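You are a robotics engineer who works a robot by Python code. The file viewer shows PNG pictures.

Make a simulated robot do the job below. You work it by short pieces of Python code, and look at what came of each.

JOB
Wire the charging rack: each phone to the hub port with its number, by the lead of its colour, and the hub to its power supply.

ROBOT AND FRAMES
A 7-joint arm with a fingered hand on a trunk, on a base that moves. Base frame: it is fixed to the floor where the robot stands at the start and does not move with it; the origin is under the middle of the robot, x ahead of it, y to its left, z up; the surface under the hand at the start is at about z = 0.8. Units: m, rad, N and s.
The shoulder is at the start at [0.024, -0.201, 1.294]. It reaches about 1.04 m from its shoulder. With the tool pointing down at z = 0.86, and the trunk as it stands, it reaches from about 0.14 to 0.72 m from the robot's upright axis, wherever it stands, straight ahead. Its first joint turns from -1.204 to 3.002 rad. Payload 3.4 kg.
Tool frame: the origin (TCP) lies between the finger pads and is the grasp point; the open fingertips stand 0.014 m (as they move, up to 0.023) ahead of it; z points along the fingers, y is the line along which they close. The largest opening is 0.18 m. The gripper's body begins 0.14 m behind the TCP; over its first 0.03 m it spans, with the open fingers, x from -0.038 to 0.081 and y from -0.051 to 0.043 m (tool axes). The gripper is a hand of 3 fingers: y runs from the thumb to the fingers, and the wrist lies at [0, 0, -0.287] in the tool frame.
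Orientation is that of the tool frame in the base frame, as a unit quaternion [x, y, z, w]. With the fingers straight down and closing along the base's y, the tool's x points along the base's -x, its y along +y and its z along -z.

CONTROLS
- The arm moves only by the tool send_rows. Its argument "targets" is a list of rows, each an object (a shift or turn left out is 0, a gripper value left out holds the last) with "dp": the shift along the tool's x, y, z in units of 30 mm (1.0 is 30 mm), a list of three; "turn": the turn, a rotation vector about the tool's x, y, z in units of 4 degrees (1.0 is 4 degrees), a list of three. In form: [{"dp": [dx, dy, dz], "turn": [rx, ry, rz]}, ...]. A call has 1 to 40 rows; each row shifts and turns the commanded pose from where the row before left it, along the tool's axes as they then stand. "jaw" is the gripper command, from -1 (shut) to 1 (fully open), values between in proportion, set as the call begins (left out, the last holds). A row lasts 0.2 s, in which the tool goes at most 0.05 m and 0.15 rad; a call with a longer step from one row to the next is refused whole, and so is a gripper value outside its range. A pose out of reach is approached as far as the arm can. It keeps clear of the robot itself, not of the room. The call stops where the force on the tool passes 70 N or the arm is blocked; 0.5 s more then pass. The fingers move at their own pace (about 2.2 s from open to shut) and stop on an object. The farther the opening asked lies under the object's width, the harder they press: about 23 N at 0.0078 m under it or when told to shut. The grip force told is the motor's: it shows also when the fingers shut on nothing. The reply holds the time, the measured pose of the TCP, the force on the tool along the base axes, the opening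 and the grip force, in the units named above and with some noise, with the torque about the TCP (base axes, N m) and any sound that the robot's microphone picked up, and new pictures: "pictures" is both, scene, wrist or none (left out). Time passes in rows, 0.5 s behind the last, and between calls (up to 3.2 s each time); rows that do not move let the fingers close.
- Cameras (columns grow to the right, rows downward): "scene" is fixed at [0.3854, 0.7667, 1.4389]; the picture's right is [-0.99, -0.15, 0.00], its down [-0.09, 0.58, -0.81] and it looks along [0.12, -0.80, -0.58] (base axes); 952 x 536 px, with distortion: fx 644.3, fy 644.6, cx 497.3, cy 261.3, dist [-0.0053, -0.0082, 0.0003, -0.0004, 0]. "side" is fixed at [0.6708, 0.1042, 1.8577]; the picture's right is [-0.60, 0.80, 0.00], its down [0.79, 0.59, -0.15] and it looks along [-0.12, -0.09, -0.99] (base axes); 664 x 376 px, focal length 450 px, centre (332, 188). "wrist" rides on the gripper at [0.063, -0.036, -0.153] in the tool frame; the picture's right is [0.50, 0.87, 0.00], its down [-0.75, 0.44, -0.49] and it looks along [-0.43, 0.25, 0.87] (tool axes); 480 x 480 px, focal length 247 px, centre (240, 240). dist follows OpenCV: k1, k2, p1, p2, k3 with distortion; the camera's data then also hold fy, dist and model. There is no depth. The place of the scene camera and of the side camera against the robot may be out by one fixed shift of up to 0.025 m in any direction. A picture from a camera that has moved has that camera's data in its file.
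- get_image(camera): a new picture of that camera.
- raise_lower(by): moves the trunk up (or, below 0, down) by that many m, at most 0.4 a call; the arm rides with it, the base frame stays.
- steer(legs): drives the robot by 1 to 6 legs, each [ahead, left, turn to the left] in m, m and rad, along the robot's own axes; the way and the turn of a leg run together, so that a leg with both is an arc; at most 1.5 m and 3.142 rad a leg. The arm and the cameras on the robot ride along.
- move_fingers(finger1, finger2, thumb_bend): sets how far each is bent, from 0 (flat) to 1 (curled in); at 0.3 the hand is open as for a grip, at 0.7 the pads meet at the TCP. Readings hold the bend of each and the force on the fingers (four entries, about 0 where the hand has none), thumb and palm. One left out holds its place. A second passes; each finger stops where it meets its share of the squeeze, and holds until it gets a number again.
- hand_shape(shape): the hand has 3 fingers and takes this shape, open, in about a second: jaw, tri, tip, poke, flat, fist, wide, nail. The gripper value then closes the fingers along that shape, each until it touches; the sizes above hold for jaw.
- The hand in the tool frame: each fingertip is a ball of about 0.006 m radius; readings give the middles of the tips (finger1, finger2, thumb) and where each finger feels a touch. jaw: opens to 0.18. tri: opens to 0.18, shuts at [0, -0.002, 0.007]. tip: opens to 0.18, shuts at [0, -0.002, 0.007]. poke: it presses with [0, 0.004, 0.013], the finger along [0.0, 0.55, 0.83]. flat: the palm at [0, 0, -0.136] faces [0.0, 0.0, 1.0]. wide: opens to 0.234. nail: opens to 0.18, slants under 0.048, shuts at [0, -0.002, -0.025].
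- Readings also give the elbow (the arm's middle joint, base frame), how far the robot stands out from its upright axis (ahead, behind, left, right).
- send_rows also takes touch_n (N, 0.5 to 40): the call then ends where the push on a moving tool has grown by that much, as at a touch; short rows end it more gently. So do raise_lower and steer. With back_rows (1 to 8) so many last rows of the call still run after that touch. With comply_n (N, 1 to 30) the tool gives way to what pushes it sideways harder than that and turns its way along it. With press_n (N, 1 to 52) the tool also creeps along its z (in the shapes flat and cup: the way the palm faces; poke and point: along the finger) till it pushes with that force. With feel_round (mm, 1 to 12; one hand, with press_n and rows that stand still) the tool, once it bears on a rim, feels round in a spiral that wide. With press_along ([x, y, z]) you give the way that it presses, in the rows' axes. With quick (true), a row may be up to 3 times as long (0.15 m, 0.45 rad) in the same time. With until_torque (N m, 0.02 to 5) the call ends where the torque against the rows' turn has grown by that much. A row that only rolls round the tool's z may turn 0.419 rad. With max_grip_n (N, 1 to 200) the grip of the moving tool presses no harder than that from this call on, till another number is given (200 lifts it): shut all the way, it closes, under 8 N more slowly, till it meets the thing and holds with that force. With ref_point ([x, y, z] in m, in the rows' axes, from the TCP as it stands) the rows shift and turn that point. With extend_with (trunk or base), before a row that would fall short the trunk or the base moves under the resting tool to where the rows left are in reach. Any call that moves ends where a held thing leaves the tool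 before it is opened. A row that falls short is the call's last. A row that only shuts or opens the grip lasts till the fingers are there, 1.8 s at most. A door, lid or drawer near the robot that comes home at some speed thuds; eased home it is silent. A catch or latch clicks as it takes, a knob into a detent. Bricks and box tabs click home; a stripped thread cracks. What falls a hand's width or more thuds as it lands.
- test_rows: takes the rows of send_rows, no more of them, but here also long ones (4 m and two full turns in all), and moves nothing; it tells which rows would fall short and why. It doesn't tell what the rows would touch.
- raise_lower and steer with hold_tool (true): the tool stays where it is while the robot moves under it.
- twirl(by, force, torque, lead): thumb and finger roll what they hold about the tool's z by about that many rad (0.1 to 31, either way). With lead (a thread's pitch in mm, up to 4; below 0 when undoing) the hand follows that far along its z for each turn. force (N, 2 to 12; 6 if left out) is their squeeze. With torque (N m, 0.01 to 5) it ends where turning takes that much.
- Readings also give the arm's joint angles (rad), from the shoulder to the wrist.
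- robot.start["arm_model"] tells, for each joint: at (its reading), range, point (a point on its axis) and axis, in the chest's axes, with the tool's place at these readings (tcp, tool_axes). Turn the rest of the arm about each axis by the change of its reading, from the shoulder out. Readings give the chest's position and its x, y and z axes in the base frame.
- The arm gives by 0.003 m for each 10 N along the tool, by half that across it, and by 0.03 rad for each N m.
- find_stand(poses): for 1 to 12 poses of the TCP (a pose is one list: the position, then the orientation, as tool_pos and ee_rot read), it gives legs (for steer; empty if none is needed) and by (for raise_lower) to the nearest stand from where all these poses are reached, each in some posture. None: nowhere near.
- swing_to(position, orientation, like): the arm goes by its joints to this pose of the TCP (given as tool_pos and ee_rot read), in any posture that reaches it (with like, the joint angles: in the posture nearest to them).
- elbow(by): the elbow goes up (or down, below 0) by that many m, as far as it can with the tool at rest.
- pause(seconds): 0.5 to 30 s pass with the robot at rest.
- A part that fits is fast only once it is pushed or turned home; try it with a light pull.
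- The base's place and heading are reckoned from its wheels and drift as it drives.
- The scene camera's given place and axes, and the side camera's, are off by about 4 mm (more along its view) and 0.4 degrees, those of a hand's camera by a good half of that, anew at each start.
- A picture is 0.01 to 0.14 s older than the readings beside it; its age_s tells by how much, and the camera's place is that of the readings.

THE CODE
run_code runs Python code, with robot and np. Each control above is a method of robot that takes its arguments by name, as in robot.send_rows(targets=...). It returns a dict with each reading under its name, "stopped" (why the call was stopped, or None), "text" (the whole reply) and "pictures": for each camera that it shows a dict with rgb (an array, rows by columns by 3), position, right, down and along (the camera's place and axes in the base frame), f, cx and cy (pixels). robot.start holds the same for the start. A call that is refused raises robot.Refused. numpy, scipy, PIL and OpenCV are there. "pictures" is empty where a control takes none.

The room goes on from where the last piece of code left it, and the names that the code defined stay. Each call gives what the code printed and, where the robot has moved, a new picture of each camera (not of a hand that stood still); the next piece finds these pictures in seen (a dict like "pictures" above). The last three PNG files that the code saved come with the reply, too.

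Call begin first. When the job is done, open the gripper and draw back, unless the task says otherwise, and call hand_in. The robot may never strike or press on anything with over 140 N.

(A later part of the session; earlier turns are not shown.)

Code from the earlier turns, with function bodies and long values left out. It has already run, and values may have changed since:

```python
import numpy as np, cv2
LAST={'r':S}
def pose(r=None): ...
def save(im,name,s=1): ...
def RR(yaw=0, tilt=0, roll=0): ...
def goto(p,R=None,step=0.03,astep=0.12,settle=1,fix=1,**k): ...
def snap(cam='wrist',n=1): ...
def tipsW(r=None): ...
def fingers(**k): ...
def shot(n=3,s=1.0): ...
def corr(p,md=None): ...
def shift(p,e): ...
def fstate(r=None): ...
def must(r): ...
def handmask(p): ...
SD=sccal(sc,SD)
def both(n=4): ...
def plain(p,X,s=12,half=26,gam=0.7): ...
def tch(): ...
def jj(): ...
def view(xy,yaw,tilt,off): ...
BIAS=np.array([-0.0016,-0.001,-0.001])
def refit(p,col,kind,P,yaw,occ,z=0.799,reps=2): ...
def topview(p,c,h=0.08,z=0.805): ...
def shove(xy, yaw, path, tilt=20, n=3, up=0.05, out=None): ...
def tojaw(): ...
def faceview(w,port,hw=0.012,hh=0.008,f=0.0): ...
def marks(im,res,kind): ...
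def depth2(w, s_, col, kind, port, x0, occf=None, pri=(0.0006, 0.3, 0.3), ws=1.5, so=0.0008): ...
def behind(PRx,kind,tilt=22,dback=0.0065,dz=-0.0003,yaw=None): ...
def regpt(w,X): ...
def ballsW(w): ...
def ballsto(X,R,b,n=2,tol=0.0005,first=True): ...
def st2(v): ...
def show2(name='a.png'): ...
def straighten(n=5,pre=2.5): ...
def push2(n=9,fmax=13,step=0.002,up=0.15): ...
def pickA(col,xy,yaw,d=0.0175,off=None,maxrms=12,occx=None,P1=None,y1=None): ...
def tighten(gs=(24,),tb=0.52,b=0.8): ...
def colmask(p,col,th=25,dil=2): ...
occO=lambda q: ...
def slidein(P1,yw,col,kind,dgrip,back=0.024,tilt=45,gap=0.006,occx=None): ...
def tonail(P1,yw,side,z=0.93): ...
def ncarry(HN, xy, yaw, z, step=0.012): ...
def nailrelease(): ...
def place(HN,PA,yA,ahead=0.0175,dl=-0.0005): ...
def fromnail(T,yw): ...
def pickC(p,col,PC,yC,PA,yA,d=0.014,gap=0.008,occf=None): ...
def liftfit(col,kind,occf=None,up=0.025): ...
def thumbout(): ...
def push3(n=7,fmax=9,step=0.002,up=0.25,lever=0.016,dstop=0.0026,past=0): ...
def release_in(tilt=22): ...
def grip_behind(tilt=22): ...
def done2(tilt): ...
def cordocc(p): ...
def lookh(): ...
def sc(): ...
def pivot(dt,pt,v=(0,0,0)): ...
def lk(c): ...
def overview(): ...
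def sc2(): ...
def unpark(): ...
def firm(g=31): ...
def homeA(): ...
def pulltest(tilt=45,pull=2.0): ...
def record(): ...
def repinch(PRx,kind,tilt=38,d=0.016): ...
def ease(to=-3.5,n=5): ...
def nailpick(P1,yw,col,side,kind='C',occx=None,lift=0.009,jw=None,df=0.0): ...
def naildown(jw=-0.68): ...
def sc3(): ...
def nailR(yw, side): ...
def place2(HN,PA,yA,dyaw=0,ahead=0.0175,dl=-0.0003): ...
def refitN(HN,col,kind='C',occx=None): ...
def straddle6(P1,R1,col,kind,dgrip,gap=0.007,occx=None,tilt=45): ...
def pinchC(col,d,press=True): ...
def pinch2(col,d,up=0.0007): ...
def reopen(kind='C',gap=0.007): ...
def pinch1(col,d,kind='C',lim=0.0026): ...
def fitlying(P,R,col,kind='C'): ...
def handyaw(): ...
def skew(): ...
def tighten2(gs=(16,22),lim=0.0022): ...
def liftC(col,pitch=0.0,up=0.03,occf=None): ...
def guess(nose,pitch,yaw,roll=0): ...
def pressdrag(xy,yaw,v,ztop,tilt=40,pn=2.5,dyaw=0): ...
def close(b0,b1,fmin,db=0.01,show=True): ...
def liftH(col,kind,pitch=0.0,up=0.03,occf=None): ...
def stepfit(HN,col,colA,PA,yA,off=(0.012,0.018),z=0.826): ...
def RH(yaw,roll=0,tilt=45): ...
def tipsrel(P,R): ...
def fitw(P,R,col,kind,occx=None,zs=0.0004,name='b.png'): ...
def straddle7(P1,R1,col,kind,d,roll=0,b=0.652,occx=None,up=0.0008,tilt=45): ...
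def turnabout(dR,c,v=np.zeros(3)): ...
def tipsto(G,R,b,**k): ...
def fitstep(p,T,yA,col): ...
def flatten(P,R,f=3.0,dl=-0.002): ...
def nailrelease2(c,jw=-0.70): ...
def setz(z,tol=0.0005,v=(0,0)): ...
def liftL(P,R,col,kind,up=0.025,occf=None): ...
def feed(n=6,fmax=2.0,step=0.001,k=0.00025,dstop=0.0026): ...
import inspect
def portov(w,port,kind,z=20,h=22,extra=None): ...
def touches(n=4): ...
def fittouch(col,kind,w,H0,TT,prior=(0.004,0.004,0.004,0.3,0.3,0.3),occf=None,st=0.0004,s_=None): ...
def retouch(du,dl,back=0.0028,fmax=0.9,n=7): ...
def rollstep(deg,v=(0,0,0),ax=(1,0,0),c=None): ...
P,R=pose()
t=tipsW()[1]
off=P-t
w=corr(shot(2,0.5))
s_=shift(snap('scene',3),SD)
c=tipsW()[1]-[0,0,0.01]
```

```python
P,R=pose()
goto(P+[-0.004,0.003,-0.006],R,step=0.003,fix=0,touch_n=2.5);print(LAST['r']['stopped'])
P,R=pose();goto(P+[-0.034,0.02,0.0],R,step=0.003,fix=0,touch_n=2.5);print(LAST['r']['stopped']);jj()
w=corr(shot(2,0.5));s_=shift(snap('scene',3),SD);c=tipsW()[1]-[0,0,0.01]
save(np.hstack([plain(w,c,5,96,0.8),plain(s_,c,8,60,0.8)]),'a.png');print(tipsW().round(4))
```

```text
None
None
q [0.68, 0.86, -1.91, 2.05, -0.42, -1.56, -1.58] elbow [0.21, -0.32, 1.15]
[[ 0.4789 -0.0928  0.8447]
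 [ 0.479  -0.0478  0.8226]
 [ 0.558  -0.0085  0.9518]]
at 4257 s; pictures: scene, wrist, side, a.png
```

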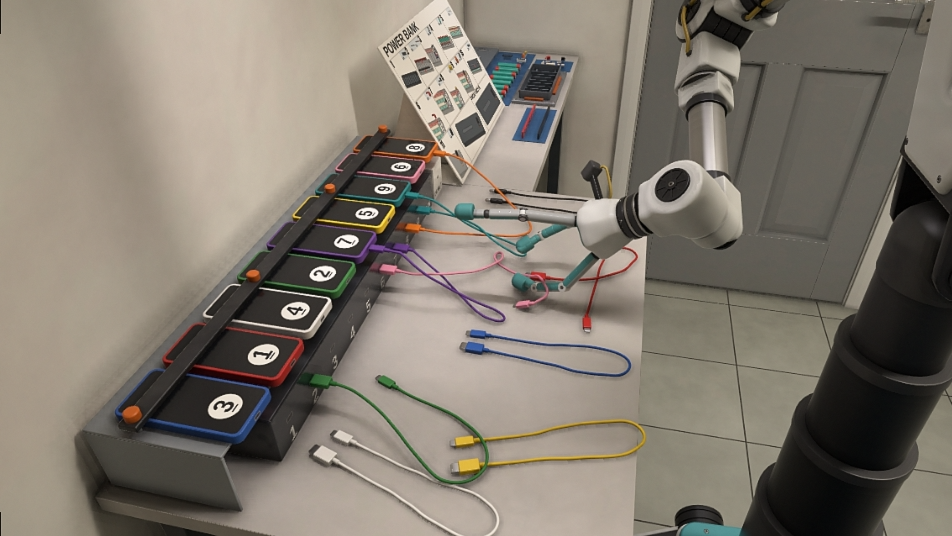

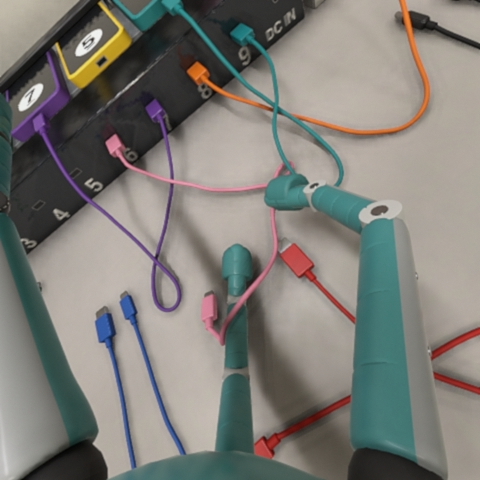

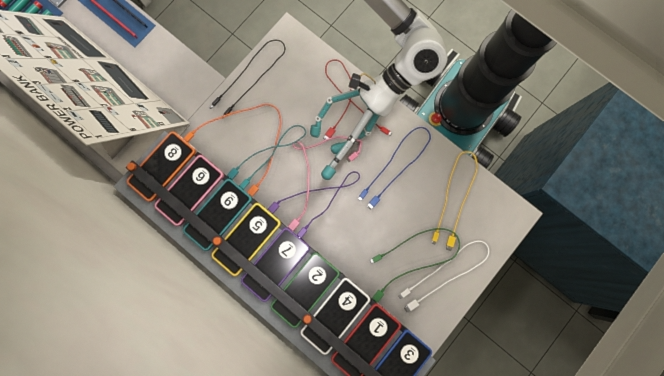

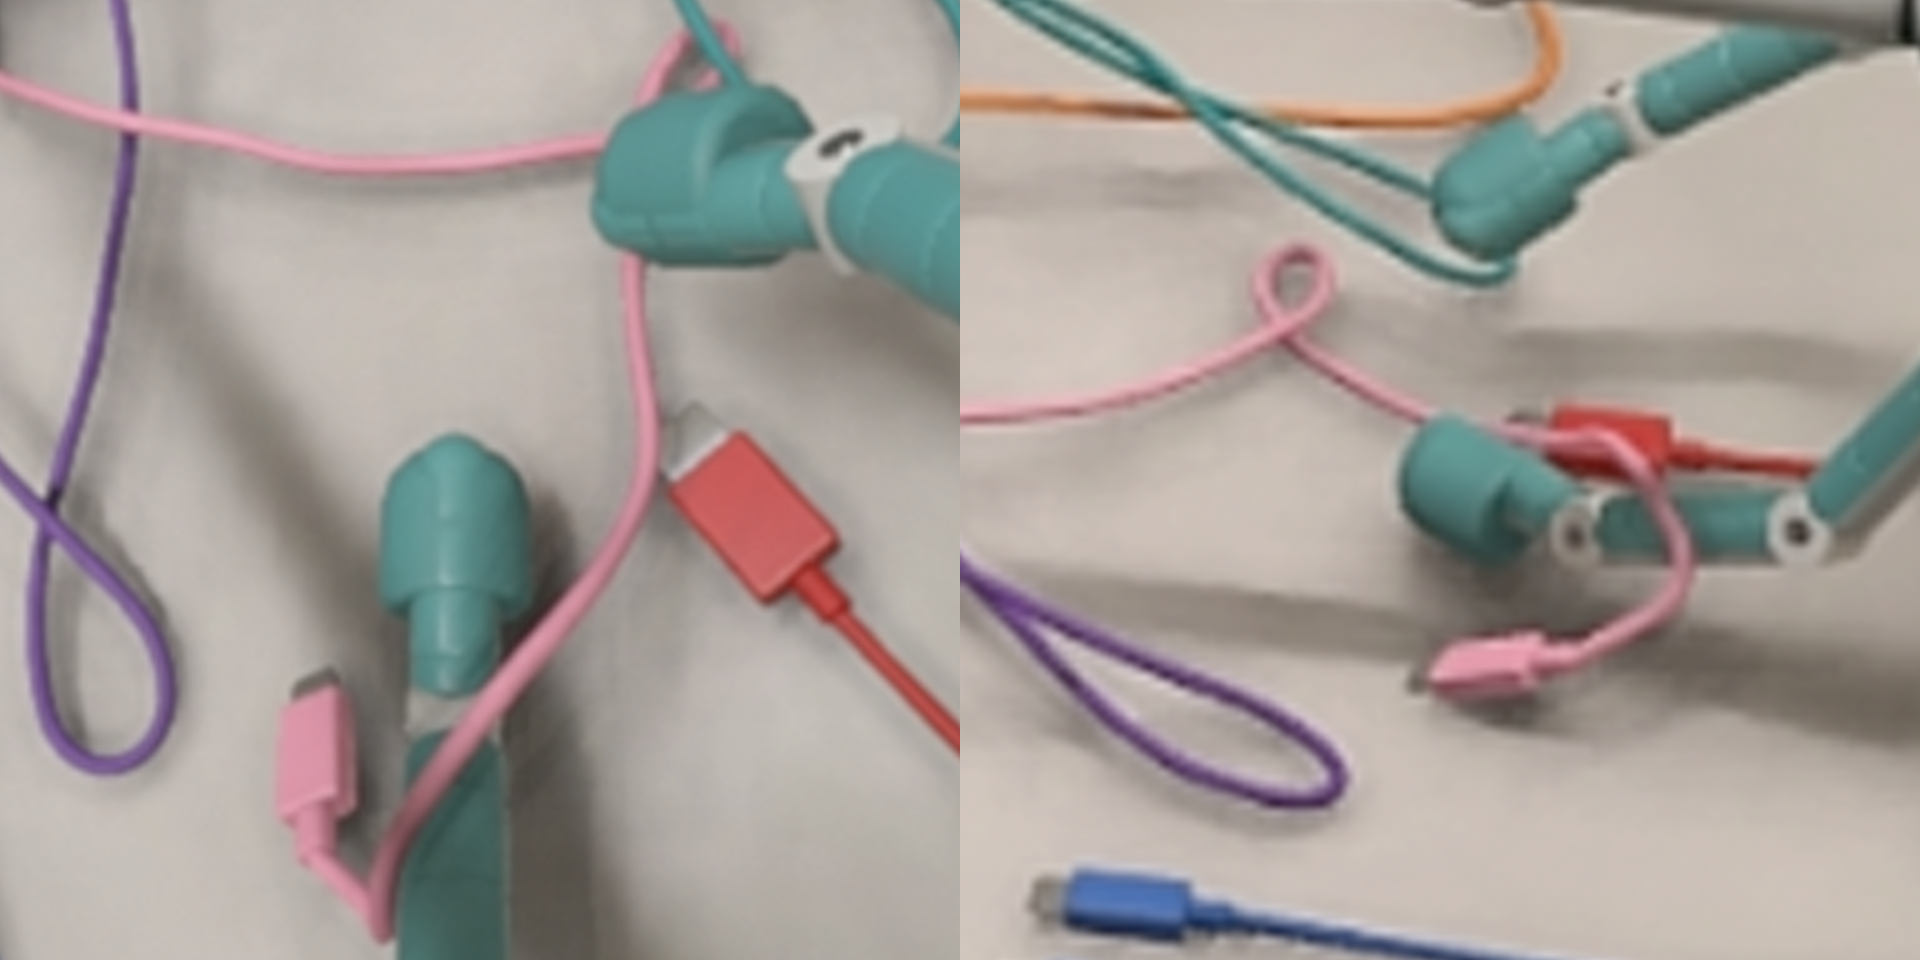

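```python
fingers(thumb_bend=0.3);fingers(thumb_bend=0.5);fstate()
def tipto(i,X,R,**k):
    b=np.array(LAST['r']['fingertips'][i]);return goto(np.array(X)-R.apply(b),R,fix=0,**k)
tipto(1,[0.49,-0.045,0.823],RR(-5,30,-90),step=0.004,astep=0.04);print(LAST['r']['stopped'])
tipto(1,[0.495,-0.04,0.82],RR(-5,5,-90),step=0.004,astep=0.04);print(LAST['r']['stopped']);jj()
w=corr(shot(2,0.5));s_=shift(snap('scene',3),SD);c=tipsW()[1]-[0,0,0.0]
save(np.hstack([plain(w,c,5,96,0.8),plain(s_,c,8,60,0.8)]),'a.png');print(tipsW().round(4))
```

```text
tips [[25.4, 15.3, 7.1], [-24.7, 14.2, 8.3], [-0.5, -60.3, 10.0]] f 0.0 0.0 0.0 g 0.0 w 0.0647 F [0.11, 0.12, -0.11] z 0.8481
None
None
q [1.02, 0.92, -1.64, 2.0, 0.96, -1.24, -1.86] elbow [0.26, -0.33, 1.24]
[[ 0.4899 -0.0902  0.8235]
 [ 0.4954 -0.0404  0.8224]
 [ 0.5593 -0.0704  0.829 ]]
at 4266 s; pictures: scene, wrist, side, a.png
```

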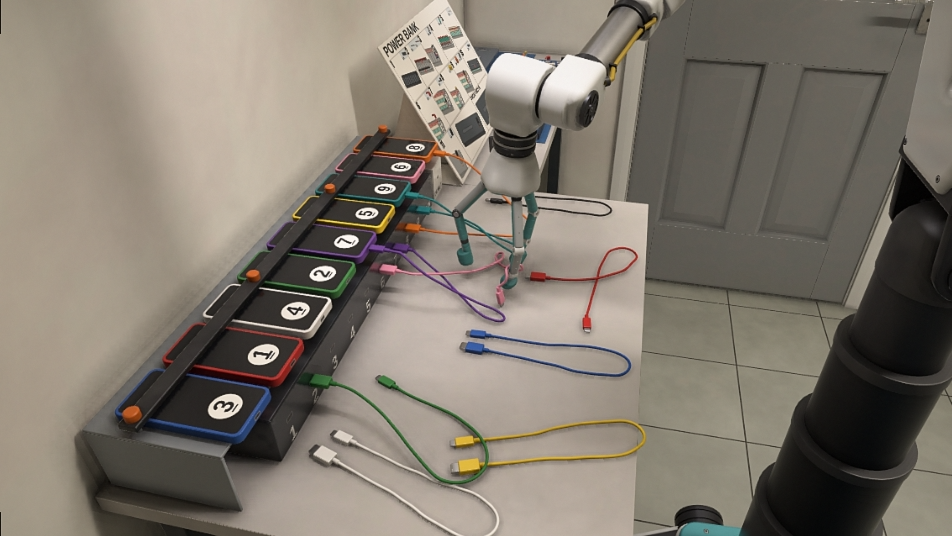

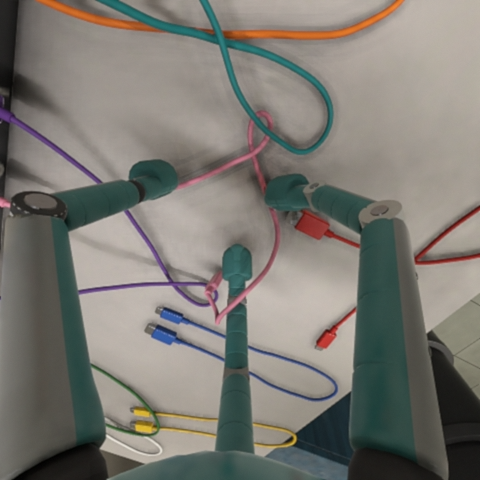

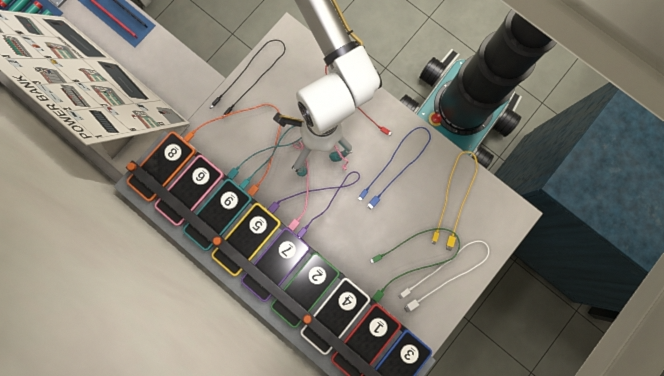

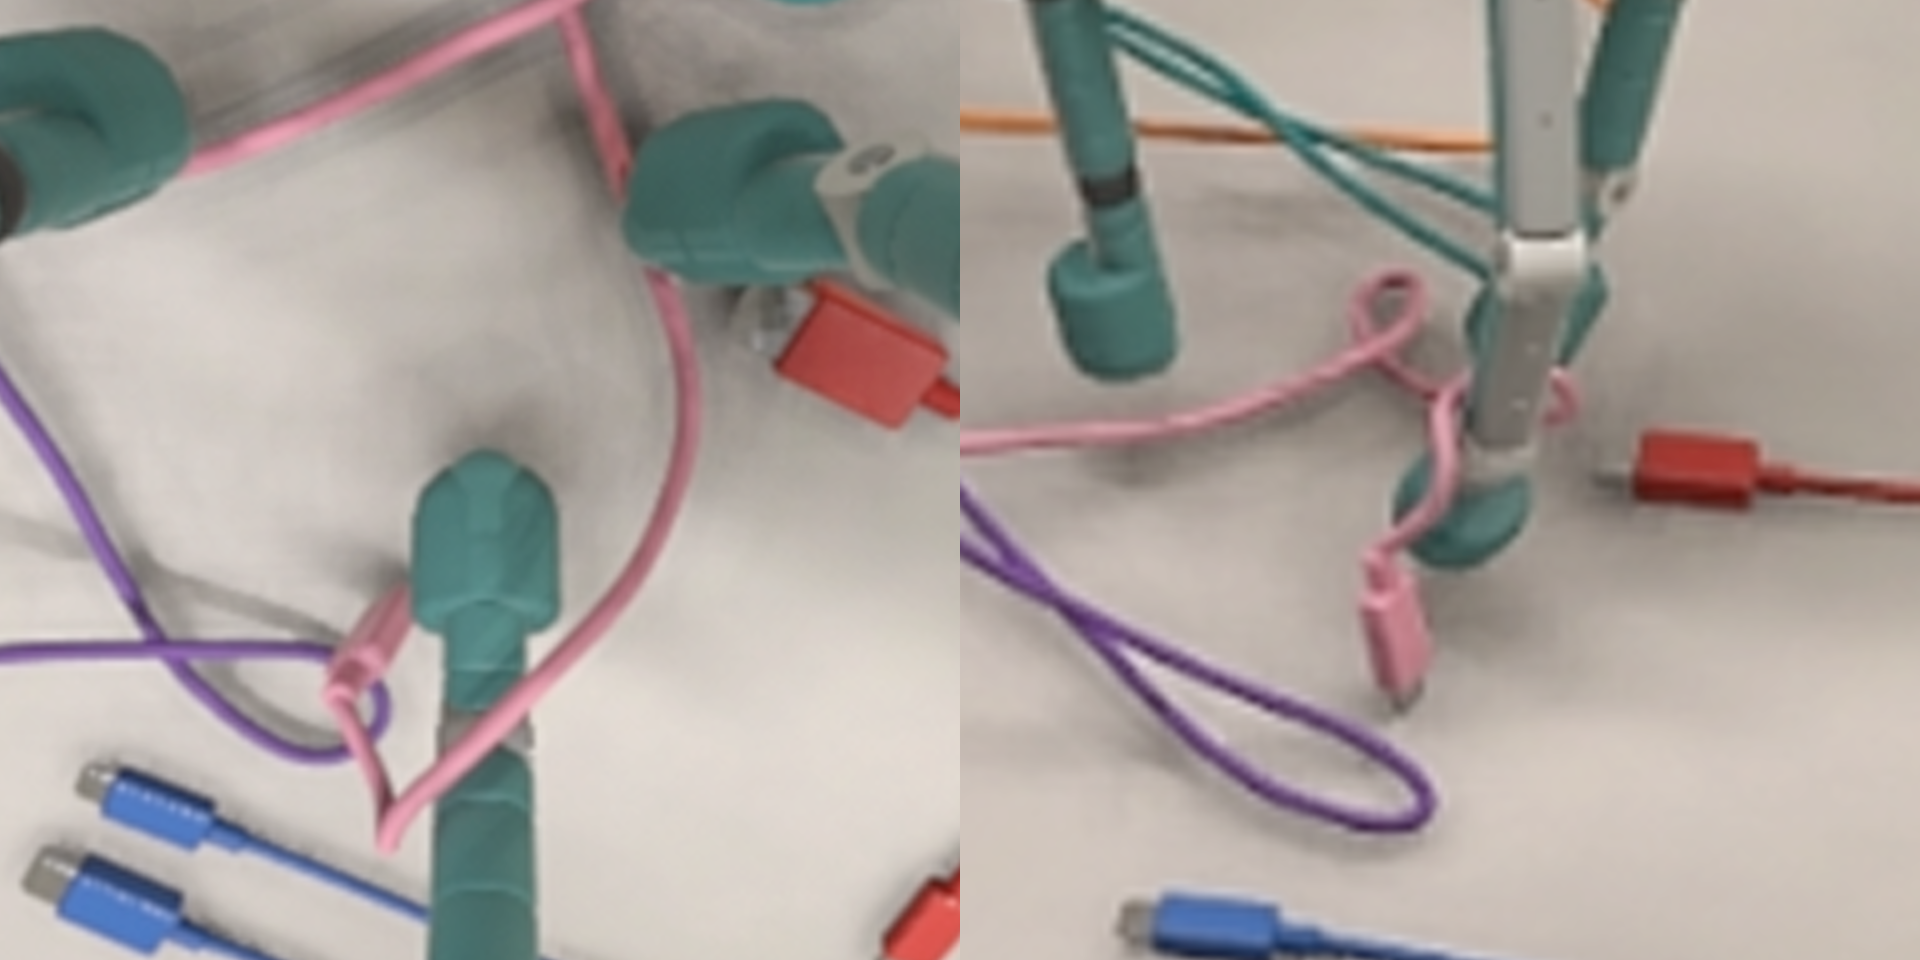

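```python
fingers(thumb_bend=0.35)
P,R=pose();goto(P+[-0.025,0.006,0.0],R,step=0.003,fix=0,touch_n=2.5);print(LAST['r']['stopped'])
P,R=pose();goto(P+[-0.025,0.008,0.002],R,step=0.003,fix=0,touch_n=2.5);print(LAST['r']['stopped'])
w=corr(shot(2,0.5));s_=shift(snap('scene',3),SD);c=tipsW()[1]+[0.03,0,0.0]
save(np.hstack([plain(w,c,5,96,0.8),plain(s_,c,8,60,0.8)]),'a.png');print(tipsW().round(4))
```

```text
None
None
[[ 0.441  -0.0756  0.8254]
 [ 0.4465 -0.0258  0.8243]
 [ 0.5428 -0.059   0.8326]]
at 4272 s; pictures: scene, wrist, side, a.png
```

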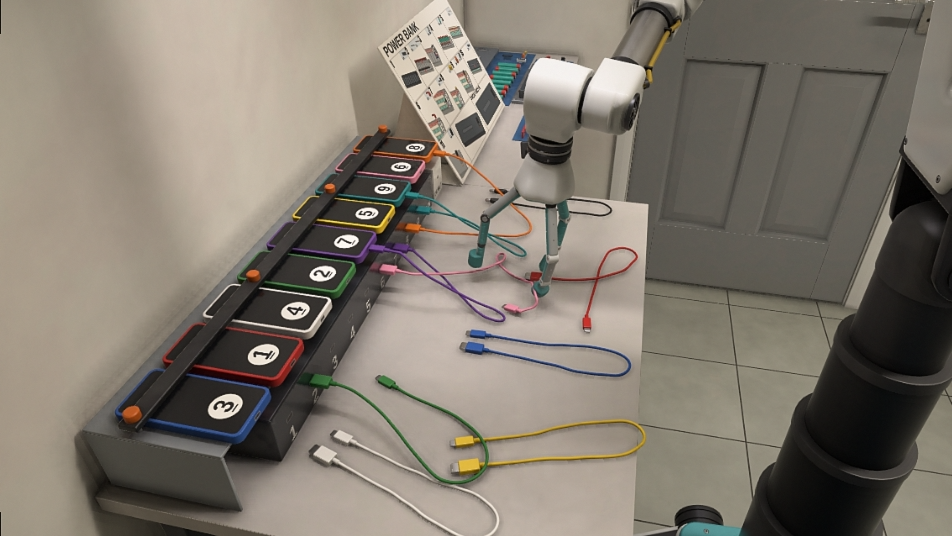

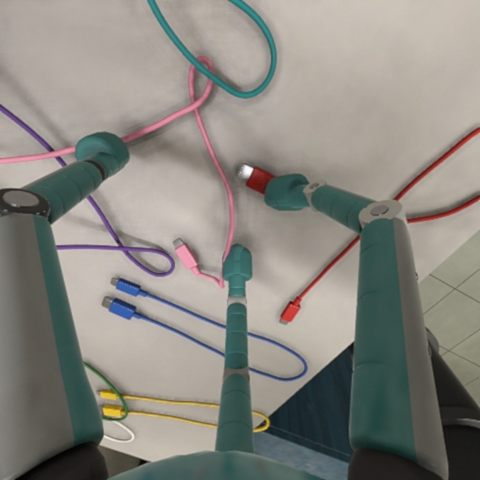

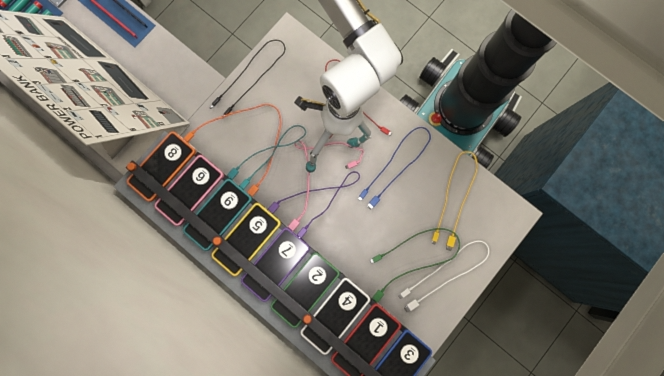

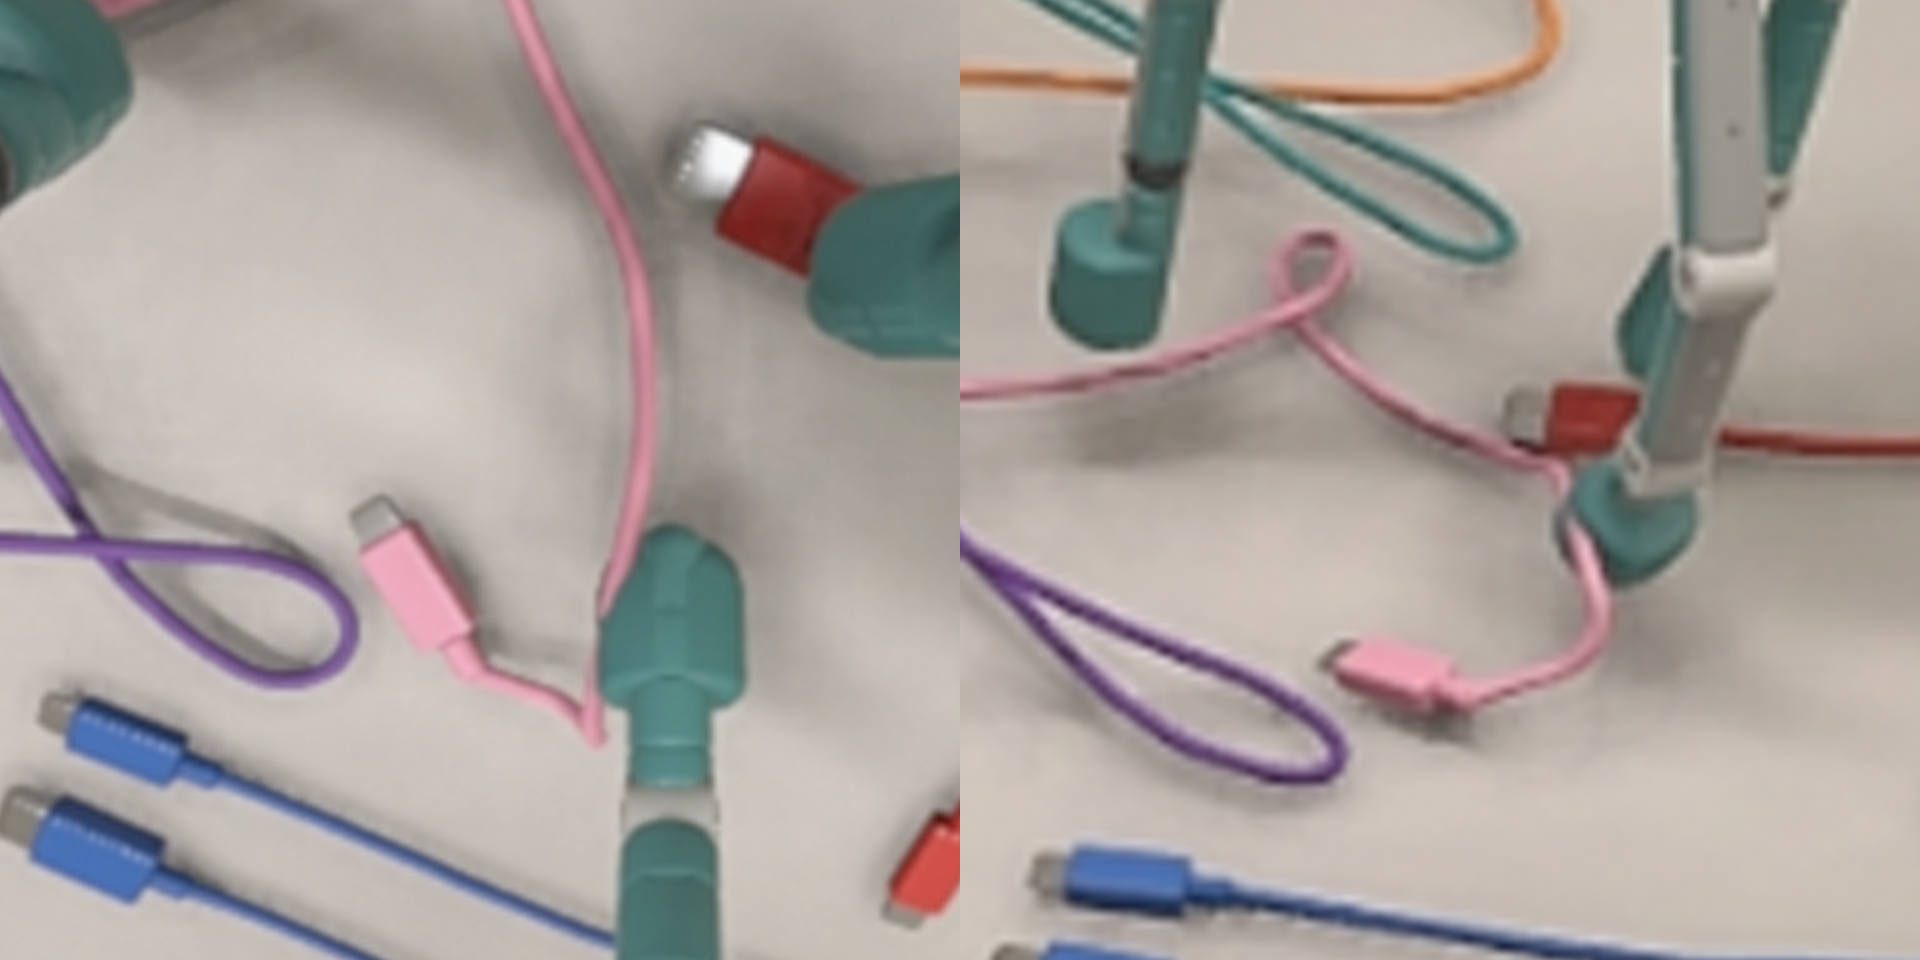

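```python
P,R=pose();goto(P+[-0.025,0.0,0.002],R,step=0.003,fix=0,touch_n=2.5);print(LAST['r']['stopped'])
P,R=pose();goto(P+[-0.01,0.0,0.05],R,step=0.006,fix=0)
```

```text
None
at 4277 s; pictures: scene, wrist, side
```

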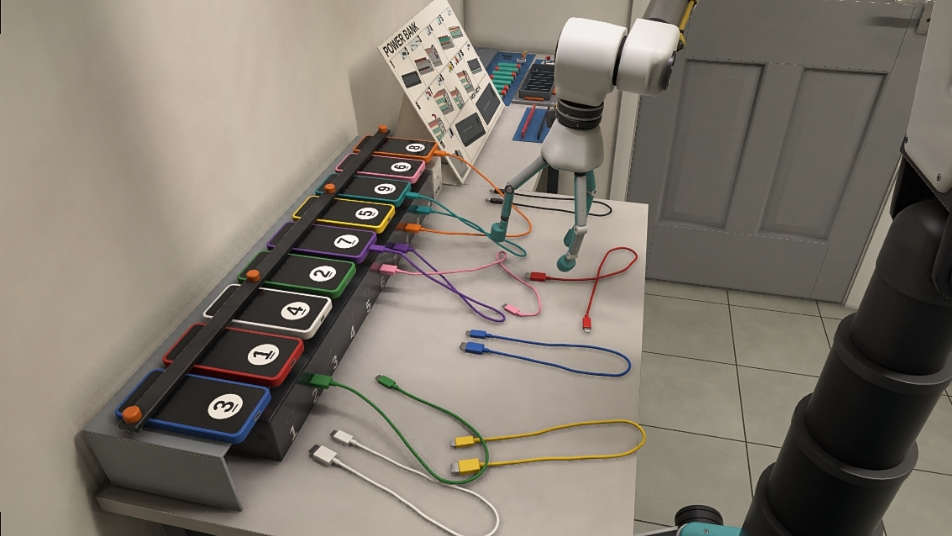

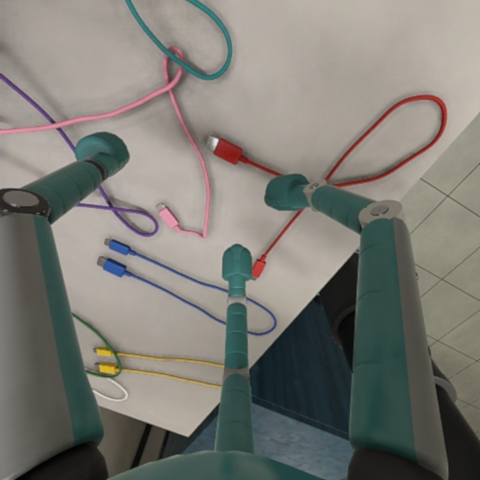

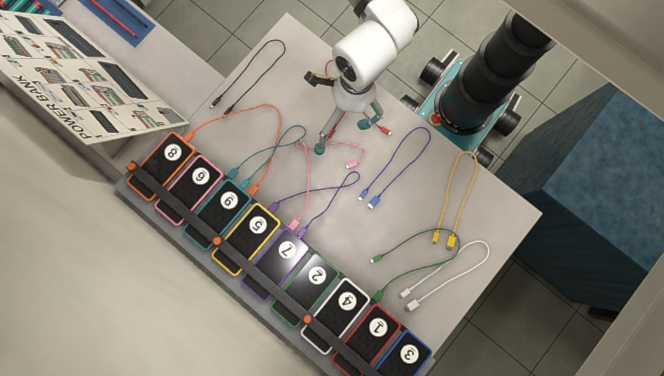

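```python
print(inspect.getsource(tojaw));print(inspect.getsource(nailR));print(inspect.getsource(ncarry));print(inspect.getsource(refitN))
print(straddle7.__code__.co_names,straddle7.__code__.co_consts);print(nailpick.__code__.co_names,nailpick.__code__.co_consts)
tojaw()
p=view(np.array([0.485,0.0]),0,45,(-0.05,0.06,0.06));s_=shift(snap('scene',5),SD)
save(np.hstack([topview(p,np.array([0.47,-0.02]),0.09,0.803),plain(s_,np.array([0.475,0.0,0.805]),10,32)]),'a.png')
```

```text
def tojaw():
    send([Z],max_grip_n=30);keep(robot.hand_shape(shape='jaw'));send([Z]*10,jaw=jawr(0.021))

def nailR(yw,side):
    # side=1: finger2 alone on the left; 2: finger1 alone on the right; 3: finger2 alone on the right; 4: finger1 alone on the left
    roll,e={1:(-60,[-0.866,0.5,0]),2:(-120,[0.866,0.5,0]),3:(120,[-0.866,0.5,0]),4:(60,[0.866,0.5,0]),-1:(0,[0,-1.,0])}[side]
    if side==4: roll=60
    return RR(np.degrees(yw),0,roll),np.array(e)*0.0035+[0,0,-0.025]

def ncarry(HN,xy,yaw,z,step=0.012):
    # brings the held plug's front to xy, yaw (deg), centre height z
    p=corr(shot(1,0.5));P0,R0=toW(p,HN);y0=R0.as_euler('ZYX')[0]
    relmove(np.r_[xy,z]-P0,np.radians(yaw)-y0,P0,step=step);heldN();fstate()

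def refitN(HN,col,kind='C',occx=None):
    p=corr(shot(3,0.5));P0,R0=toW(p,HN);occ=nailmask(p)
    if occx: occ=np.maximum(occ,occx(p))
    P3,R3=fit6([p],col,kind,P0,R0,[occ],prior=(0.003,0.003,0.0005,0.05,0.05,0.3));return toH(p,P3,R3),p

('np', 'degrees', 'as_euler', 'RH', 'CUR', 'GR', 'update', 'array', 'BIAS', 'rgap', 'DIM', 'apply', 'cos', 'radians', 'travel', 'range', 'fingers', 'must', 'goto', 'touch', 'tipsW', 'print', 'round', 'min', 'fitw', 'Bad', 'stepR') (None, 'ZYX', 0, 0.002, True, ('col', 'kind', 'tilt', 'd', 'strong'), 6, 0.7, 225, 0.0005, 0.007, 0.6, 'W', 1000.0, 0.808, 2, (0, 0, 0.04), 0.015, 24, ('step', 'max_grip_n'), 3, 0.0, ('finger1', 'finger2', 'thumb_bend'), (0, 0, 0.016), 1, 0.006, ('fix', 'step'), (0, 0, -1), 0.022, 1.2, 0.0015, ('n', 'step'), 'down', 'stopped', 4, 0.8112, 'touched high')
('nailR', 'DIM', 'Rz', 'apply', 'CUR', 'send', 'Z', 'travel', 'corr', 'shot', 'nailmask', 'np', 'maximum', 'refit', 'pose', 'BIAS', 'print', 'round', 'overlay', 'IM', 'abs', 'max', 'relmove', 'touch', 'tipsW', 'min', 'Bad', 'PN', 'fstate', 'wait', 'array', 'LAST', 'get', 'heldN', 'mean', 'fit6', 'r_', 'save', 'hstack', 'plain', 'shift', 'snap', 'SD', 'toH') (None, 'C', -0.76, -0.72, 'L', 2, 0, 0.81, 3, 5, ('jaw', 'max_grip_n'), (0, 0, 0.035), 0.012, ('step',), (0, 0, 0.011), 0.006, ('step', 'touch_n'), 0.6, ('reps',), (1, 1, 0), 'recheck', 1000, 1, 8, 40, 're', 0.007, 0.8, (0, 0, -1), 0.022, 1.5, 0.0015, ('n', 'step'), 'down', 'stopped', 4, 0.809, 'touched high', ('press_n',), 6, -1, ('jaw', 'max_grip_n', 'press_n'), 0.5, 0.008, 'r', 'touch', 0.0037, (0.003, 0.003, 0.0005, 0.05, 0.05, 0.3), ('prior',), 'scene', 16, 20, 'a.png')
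at 4285 s; pictures: scene, wrist, side, a.png
```

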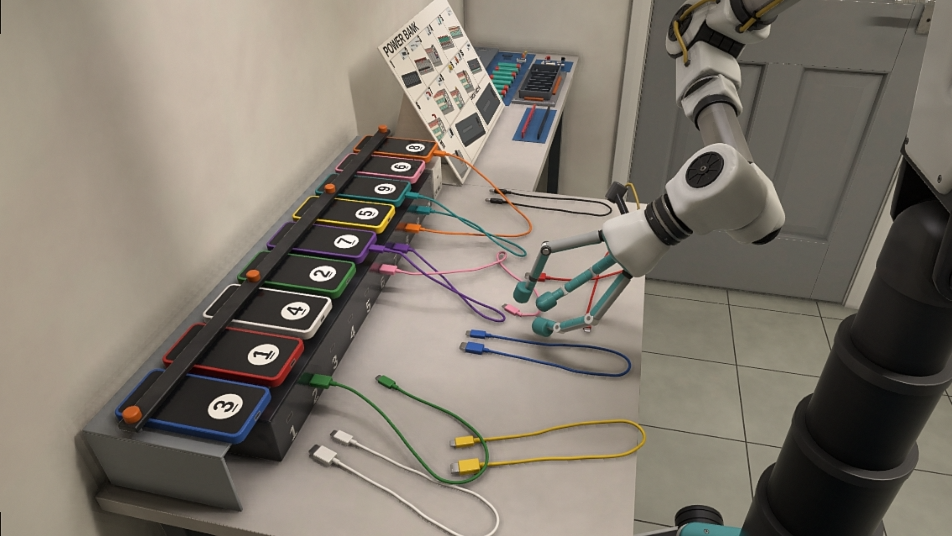

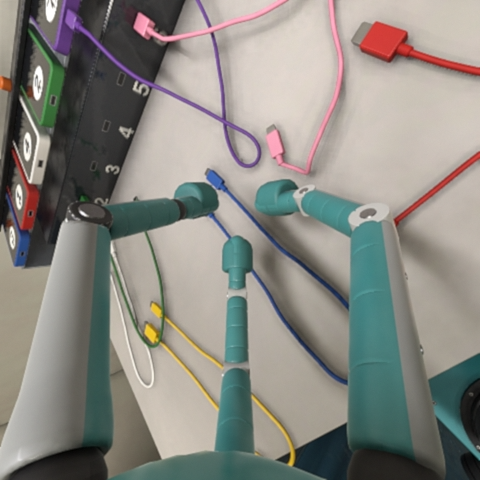

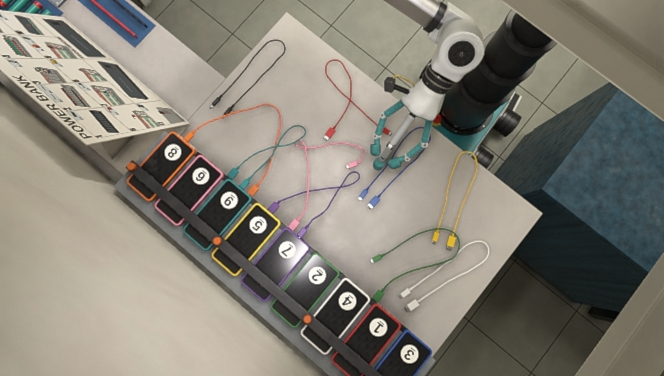

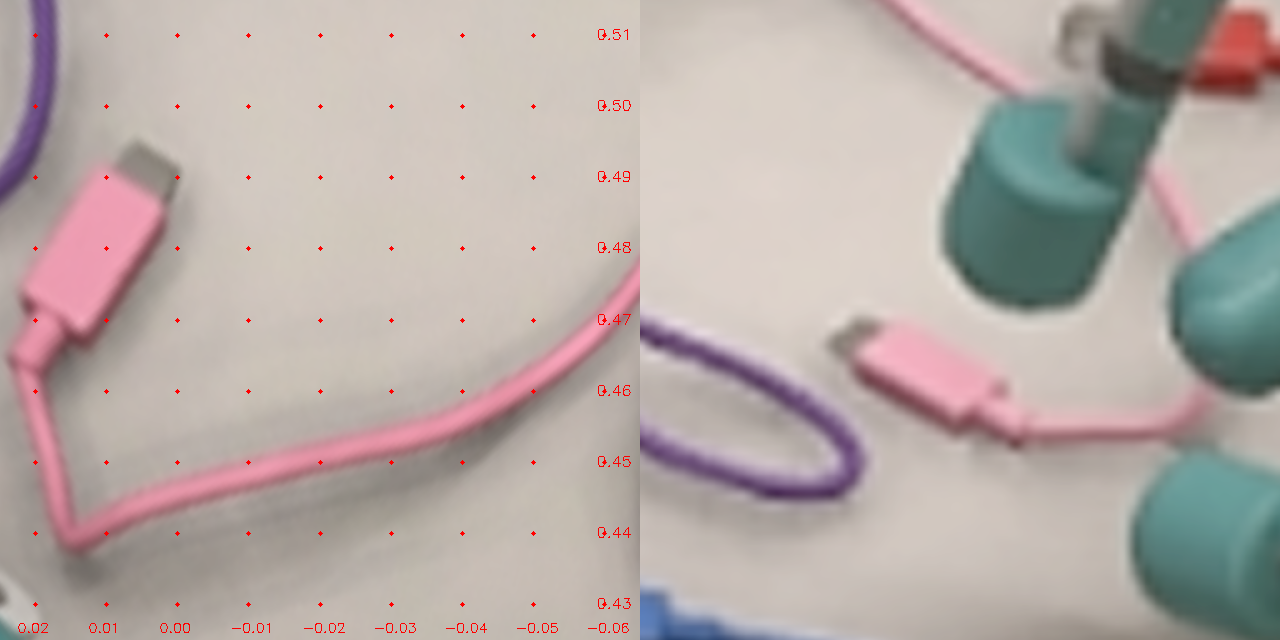

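```python
print(BIAS)
save(topview(p,np.array([0.47,0.0]),0.2,0.803),'a.png')
```

```text
[-0.0016 -0.001  -0.001 ]
at 4285 s; pictures: a.png
```

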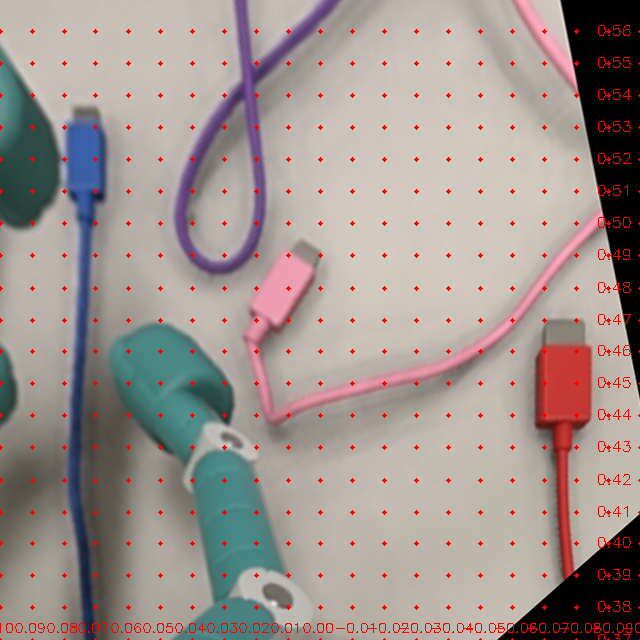

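```python
shove(np.array([0.462,0.048]),0,[(0.002,-0.02),(0.013,-0.014),(0.004,-0.014)],tilt=14)
p=view(np.array([0.48,-0.02]),0,45,(-0.05,0.06,0.06));s_=shift(snap('scene',5),SD)
save(np.hstack([topview(p,np.array([0.47,-0.03]),0.12,0.803),plain(s_,np.array([0.475,-0.02,0.805]),10,32)]),'a.png')
```

```text
down True [0.8077 0.807  0.8105]
None [-0.1, -0.9, -0.1] [0.8083 0.8076 0.8111]
None [0.4, 0.0, -1.1] [0.8084 0.8077 0.8103]
None [-0.4, -0.7, 0.8] [0.8087 0.808  0.8106]
at 4304 s; pictures: scene, wrist, side, a.png
```

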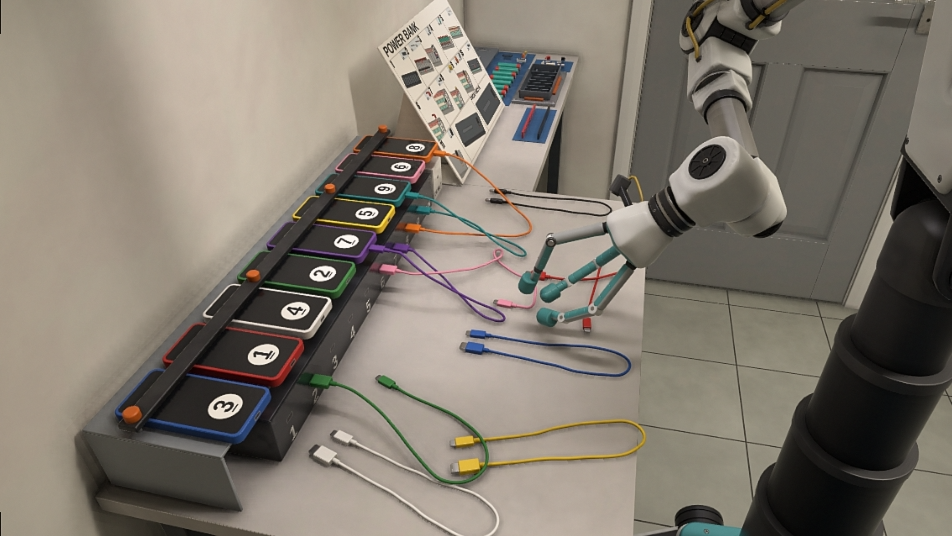

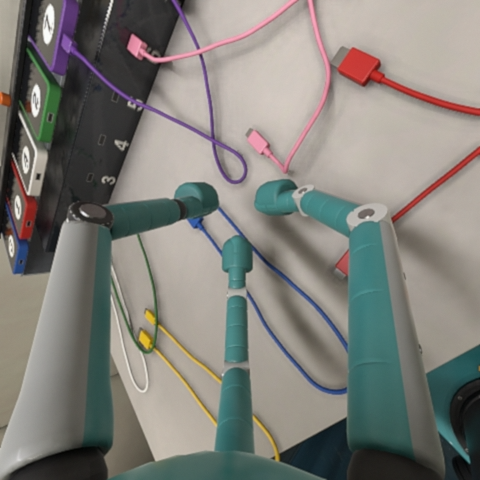

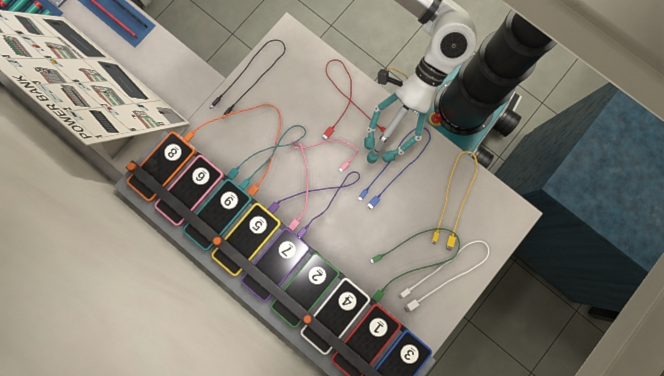

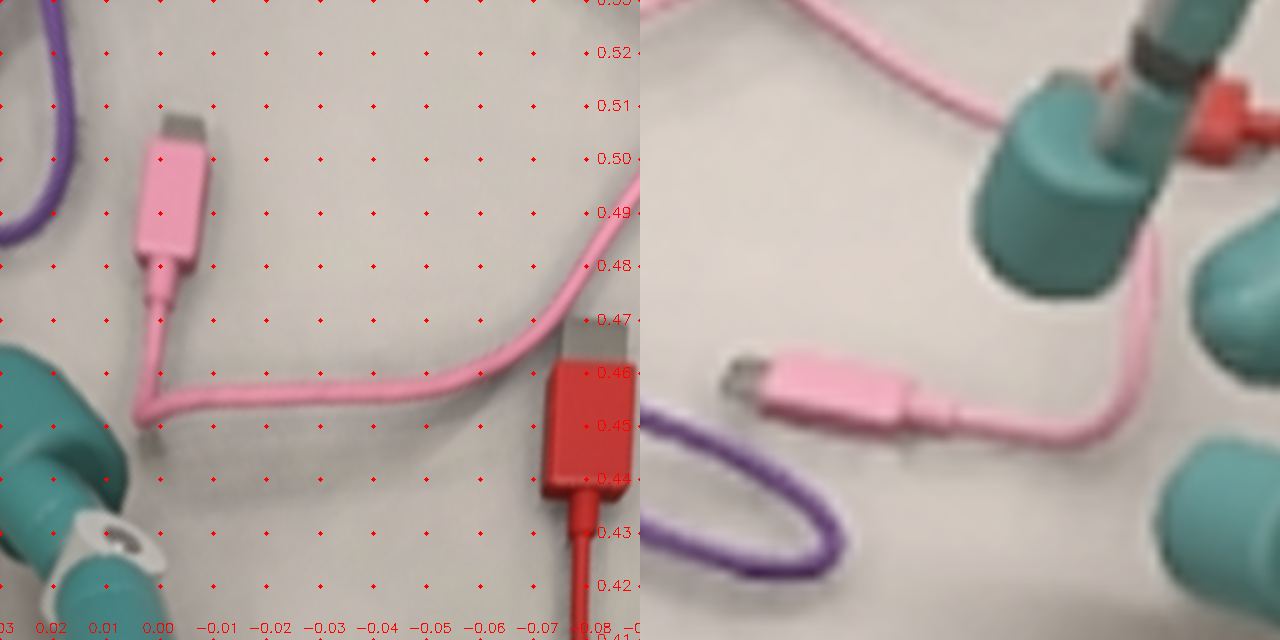

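```python
shove(np.array([0.466,0.028]),0,[(0.02,-0.012),(0.004,-0.012),(0.0,-0.012)],tilt=14)
p=view(np.array([0.48,-0.03]),0,45,(-0.05,0.06,0.06));s_=shift(snap('scene',5),SD)
save(np.hstack([topview(p,np.array([0.47,-0.035]),0.13,0.803),plain(s_,np.array([0.475,-0.02,0.805]),10,32)]),'a.png')
```

```text
down True [0.8087 0.8092 0.8097]
None [0.1, 0.9, -0.5] [0.8077 0.8094 0.8099]
None [-0.6, -0.6, -0.4] [0.8074 0.8091 0.8096]
None [-0.1, 0.0, 0.8] [0.8086 0.8103 0.8108]
at 4321 s; pictures: scene, wrist, side, a.png
```

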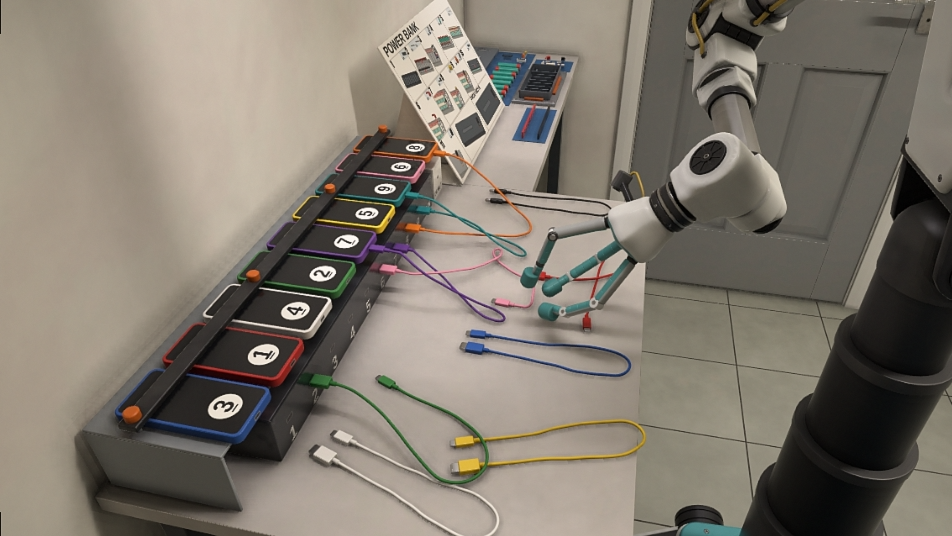

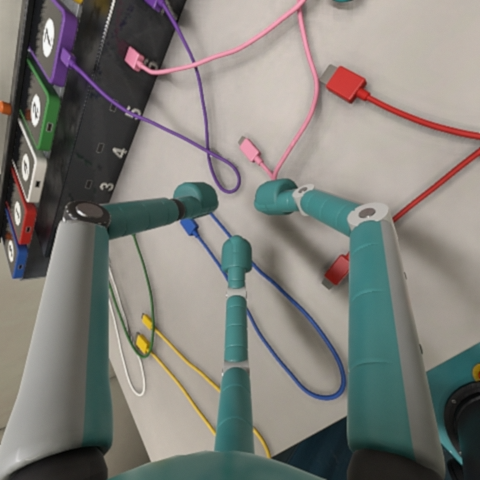

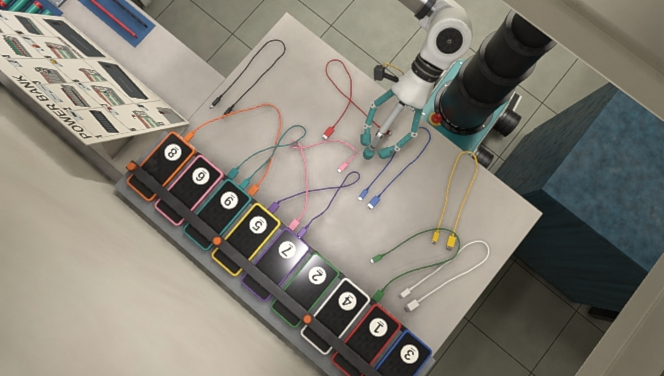

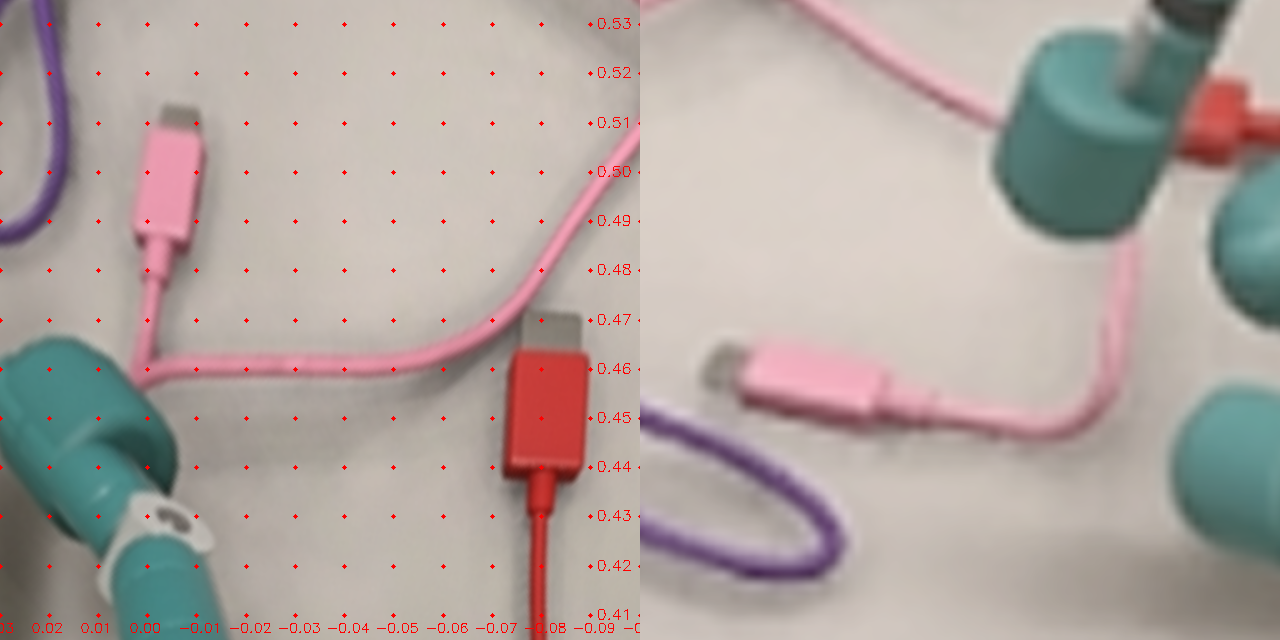

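```python
PC,yC=refit(p,'pink','C',np.array([0.507,-0.005,0.8]),np.radians(-8),handmask(p),reps=3)
PA,yA=refit(p,'red','A',np.array([0.461,-0.081,0.8]),np.radians(-4),handmask(p),reps=3)
tonail(PC,yC,1)
HN=nailpick(PC+[-0.002,0,0],yC,'pink',1)
```

```text
refit pink C [ 0.5077 -0.0056] -8.8 rms 3.3
refit red A [ 0.4621 -0.0816] -3.2 rms 5.8
q [0.9, 0.82, -1.24, 2.14, 1.09, -1.66, -1.24] elbow [0.27, -0.3, 1.2]
refit pink C [ 0.5044 -0.0045] -12.2 rms 5.7
recheck [-3.6  0.3  0. ]
down True [0.8092 0.8091 0.8095]
Traceback (most recent call last):
  File "code427", line 5, in <module>
    HN=nailpick(PC+[-0.002,0,0],yC,'pink',1)
Bad: touched high
at 4338 s; pictures: scene, wrist, side
```

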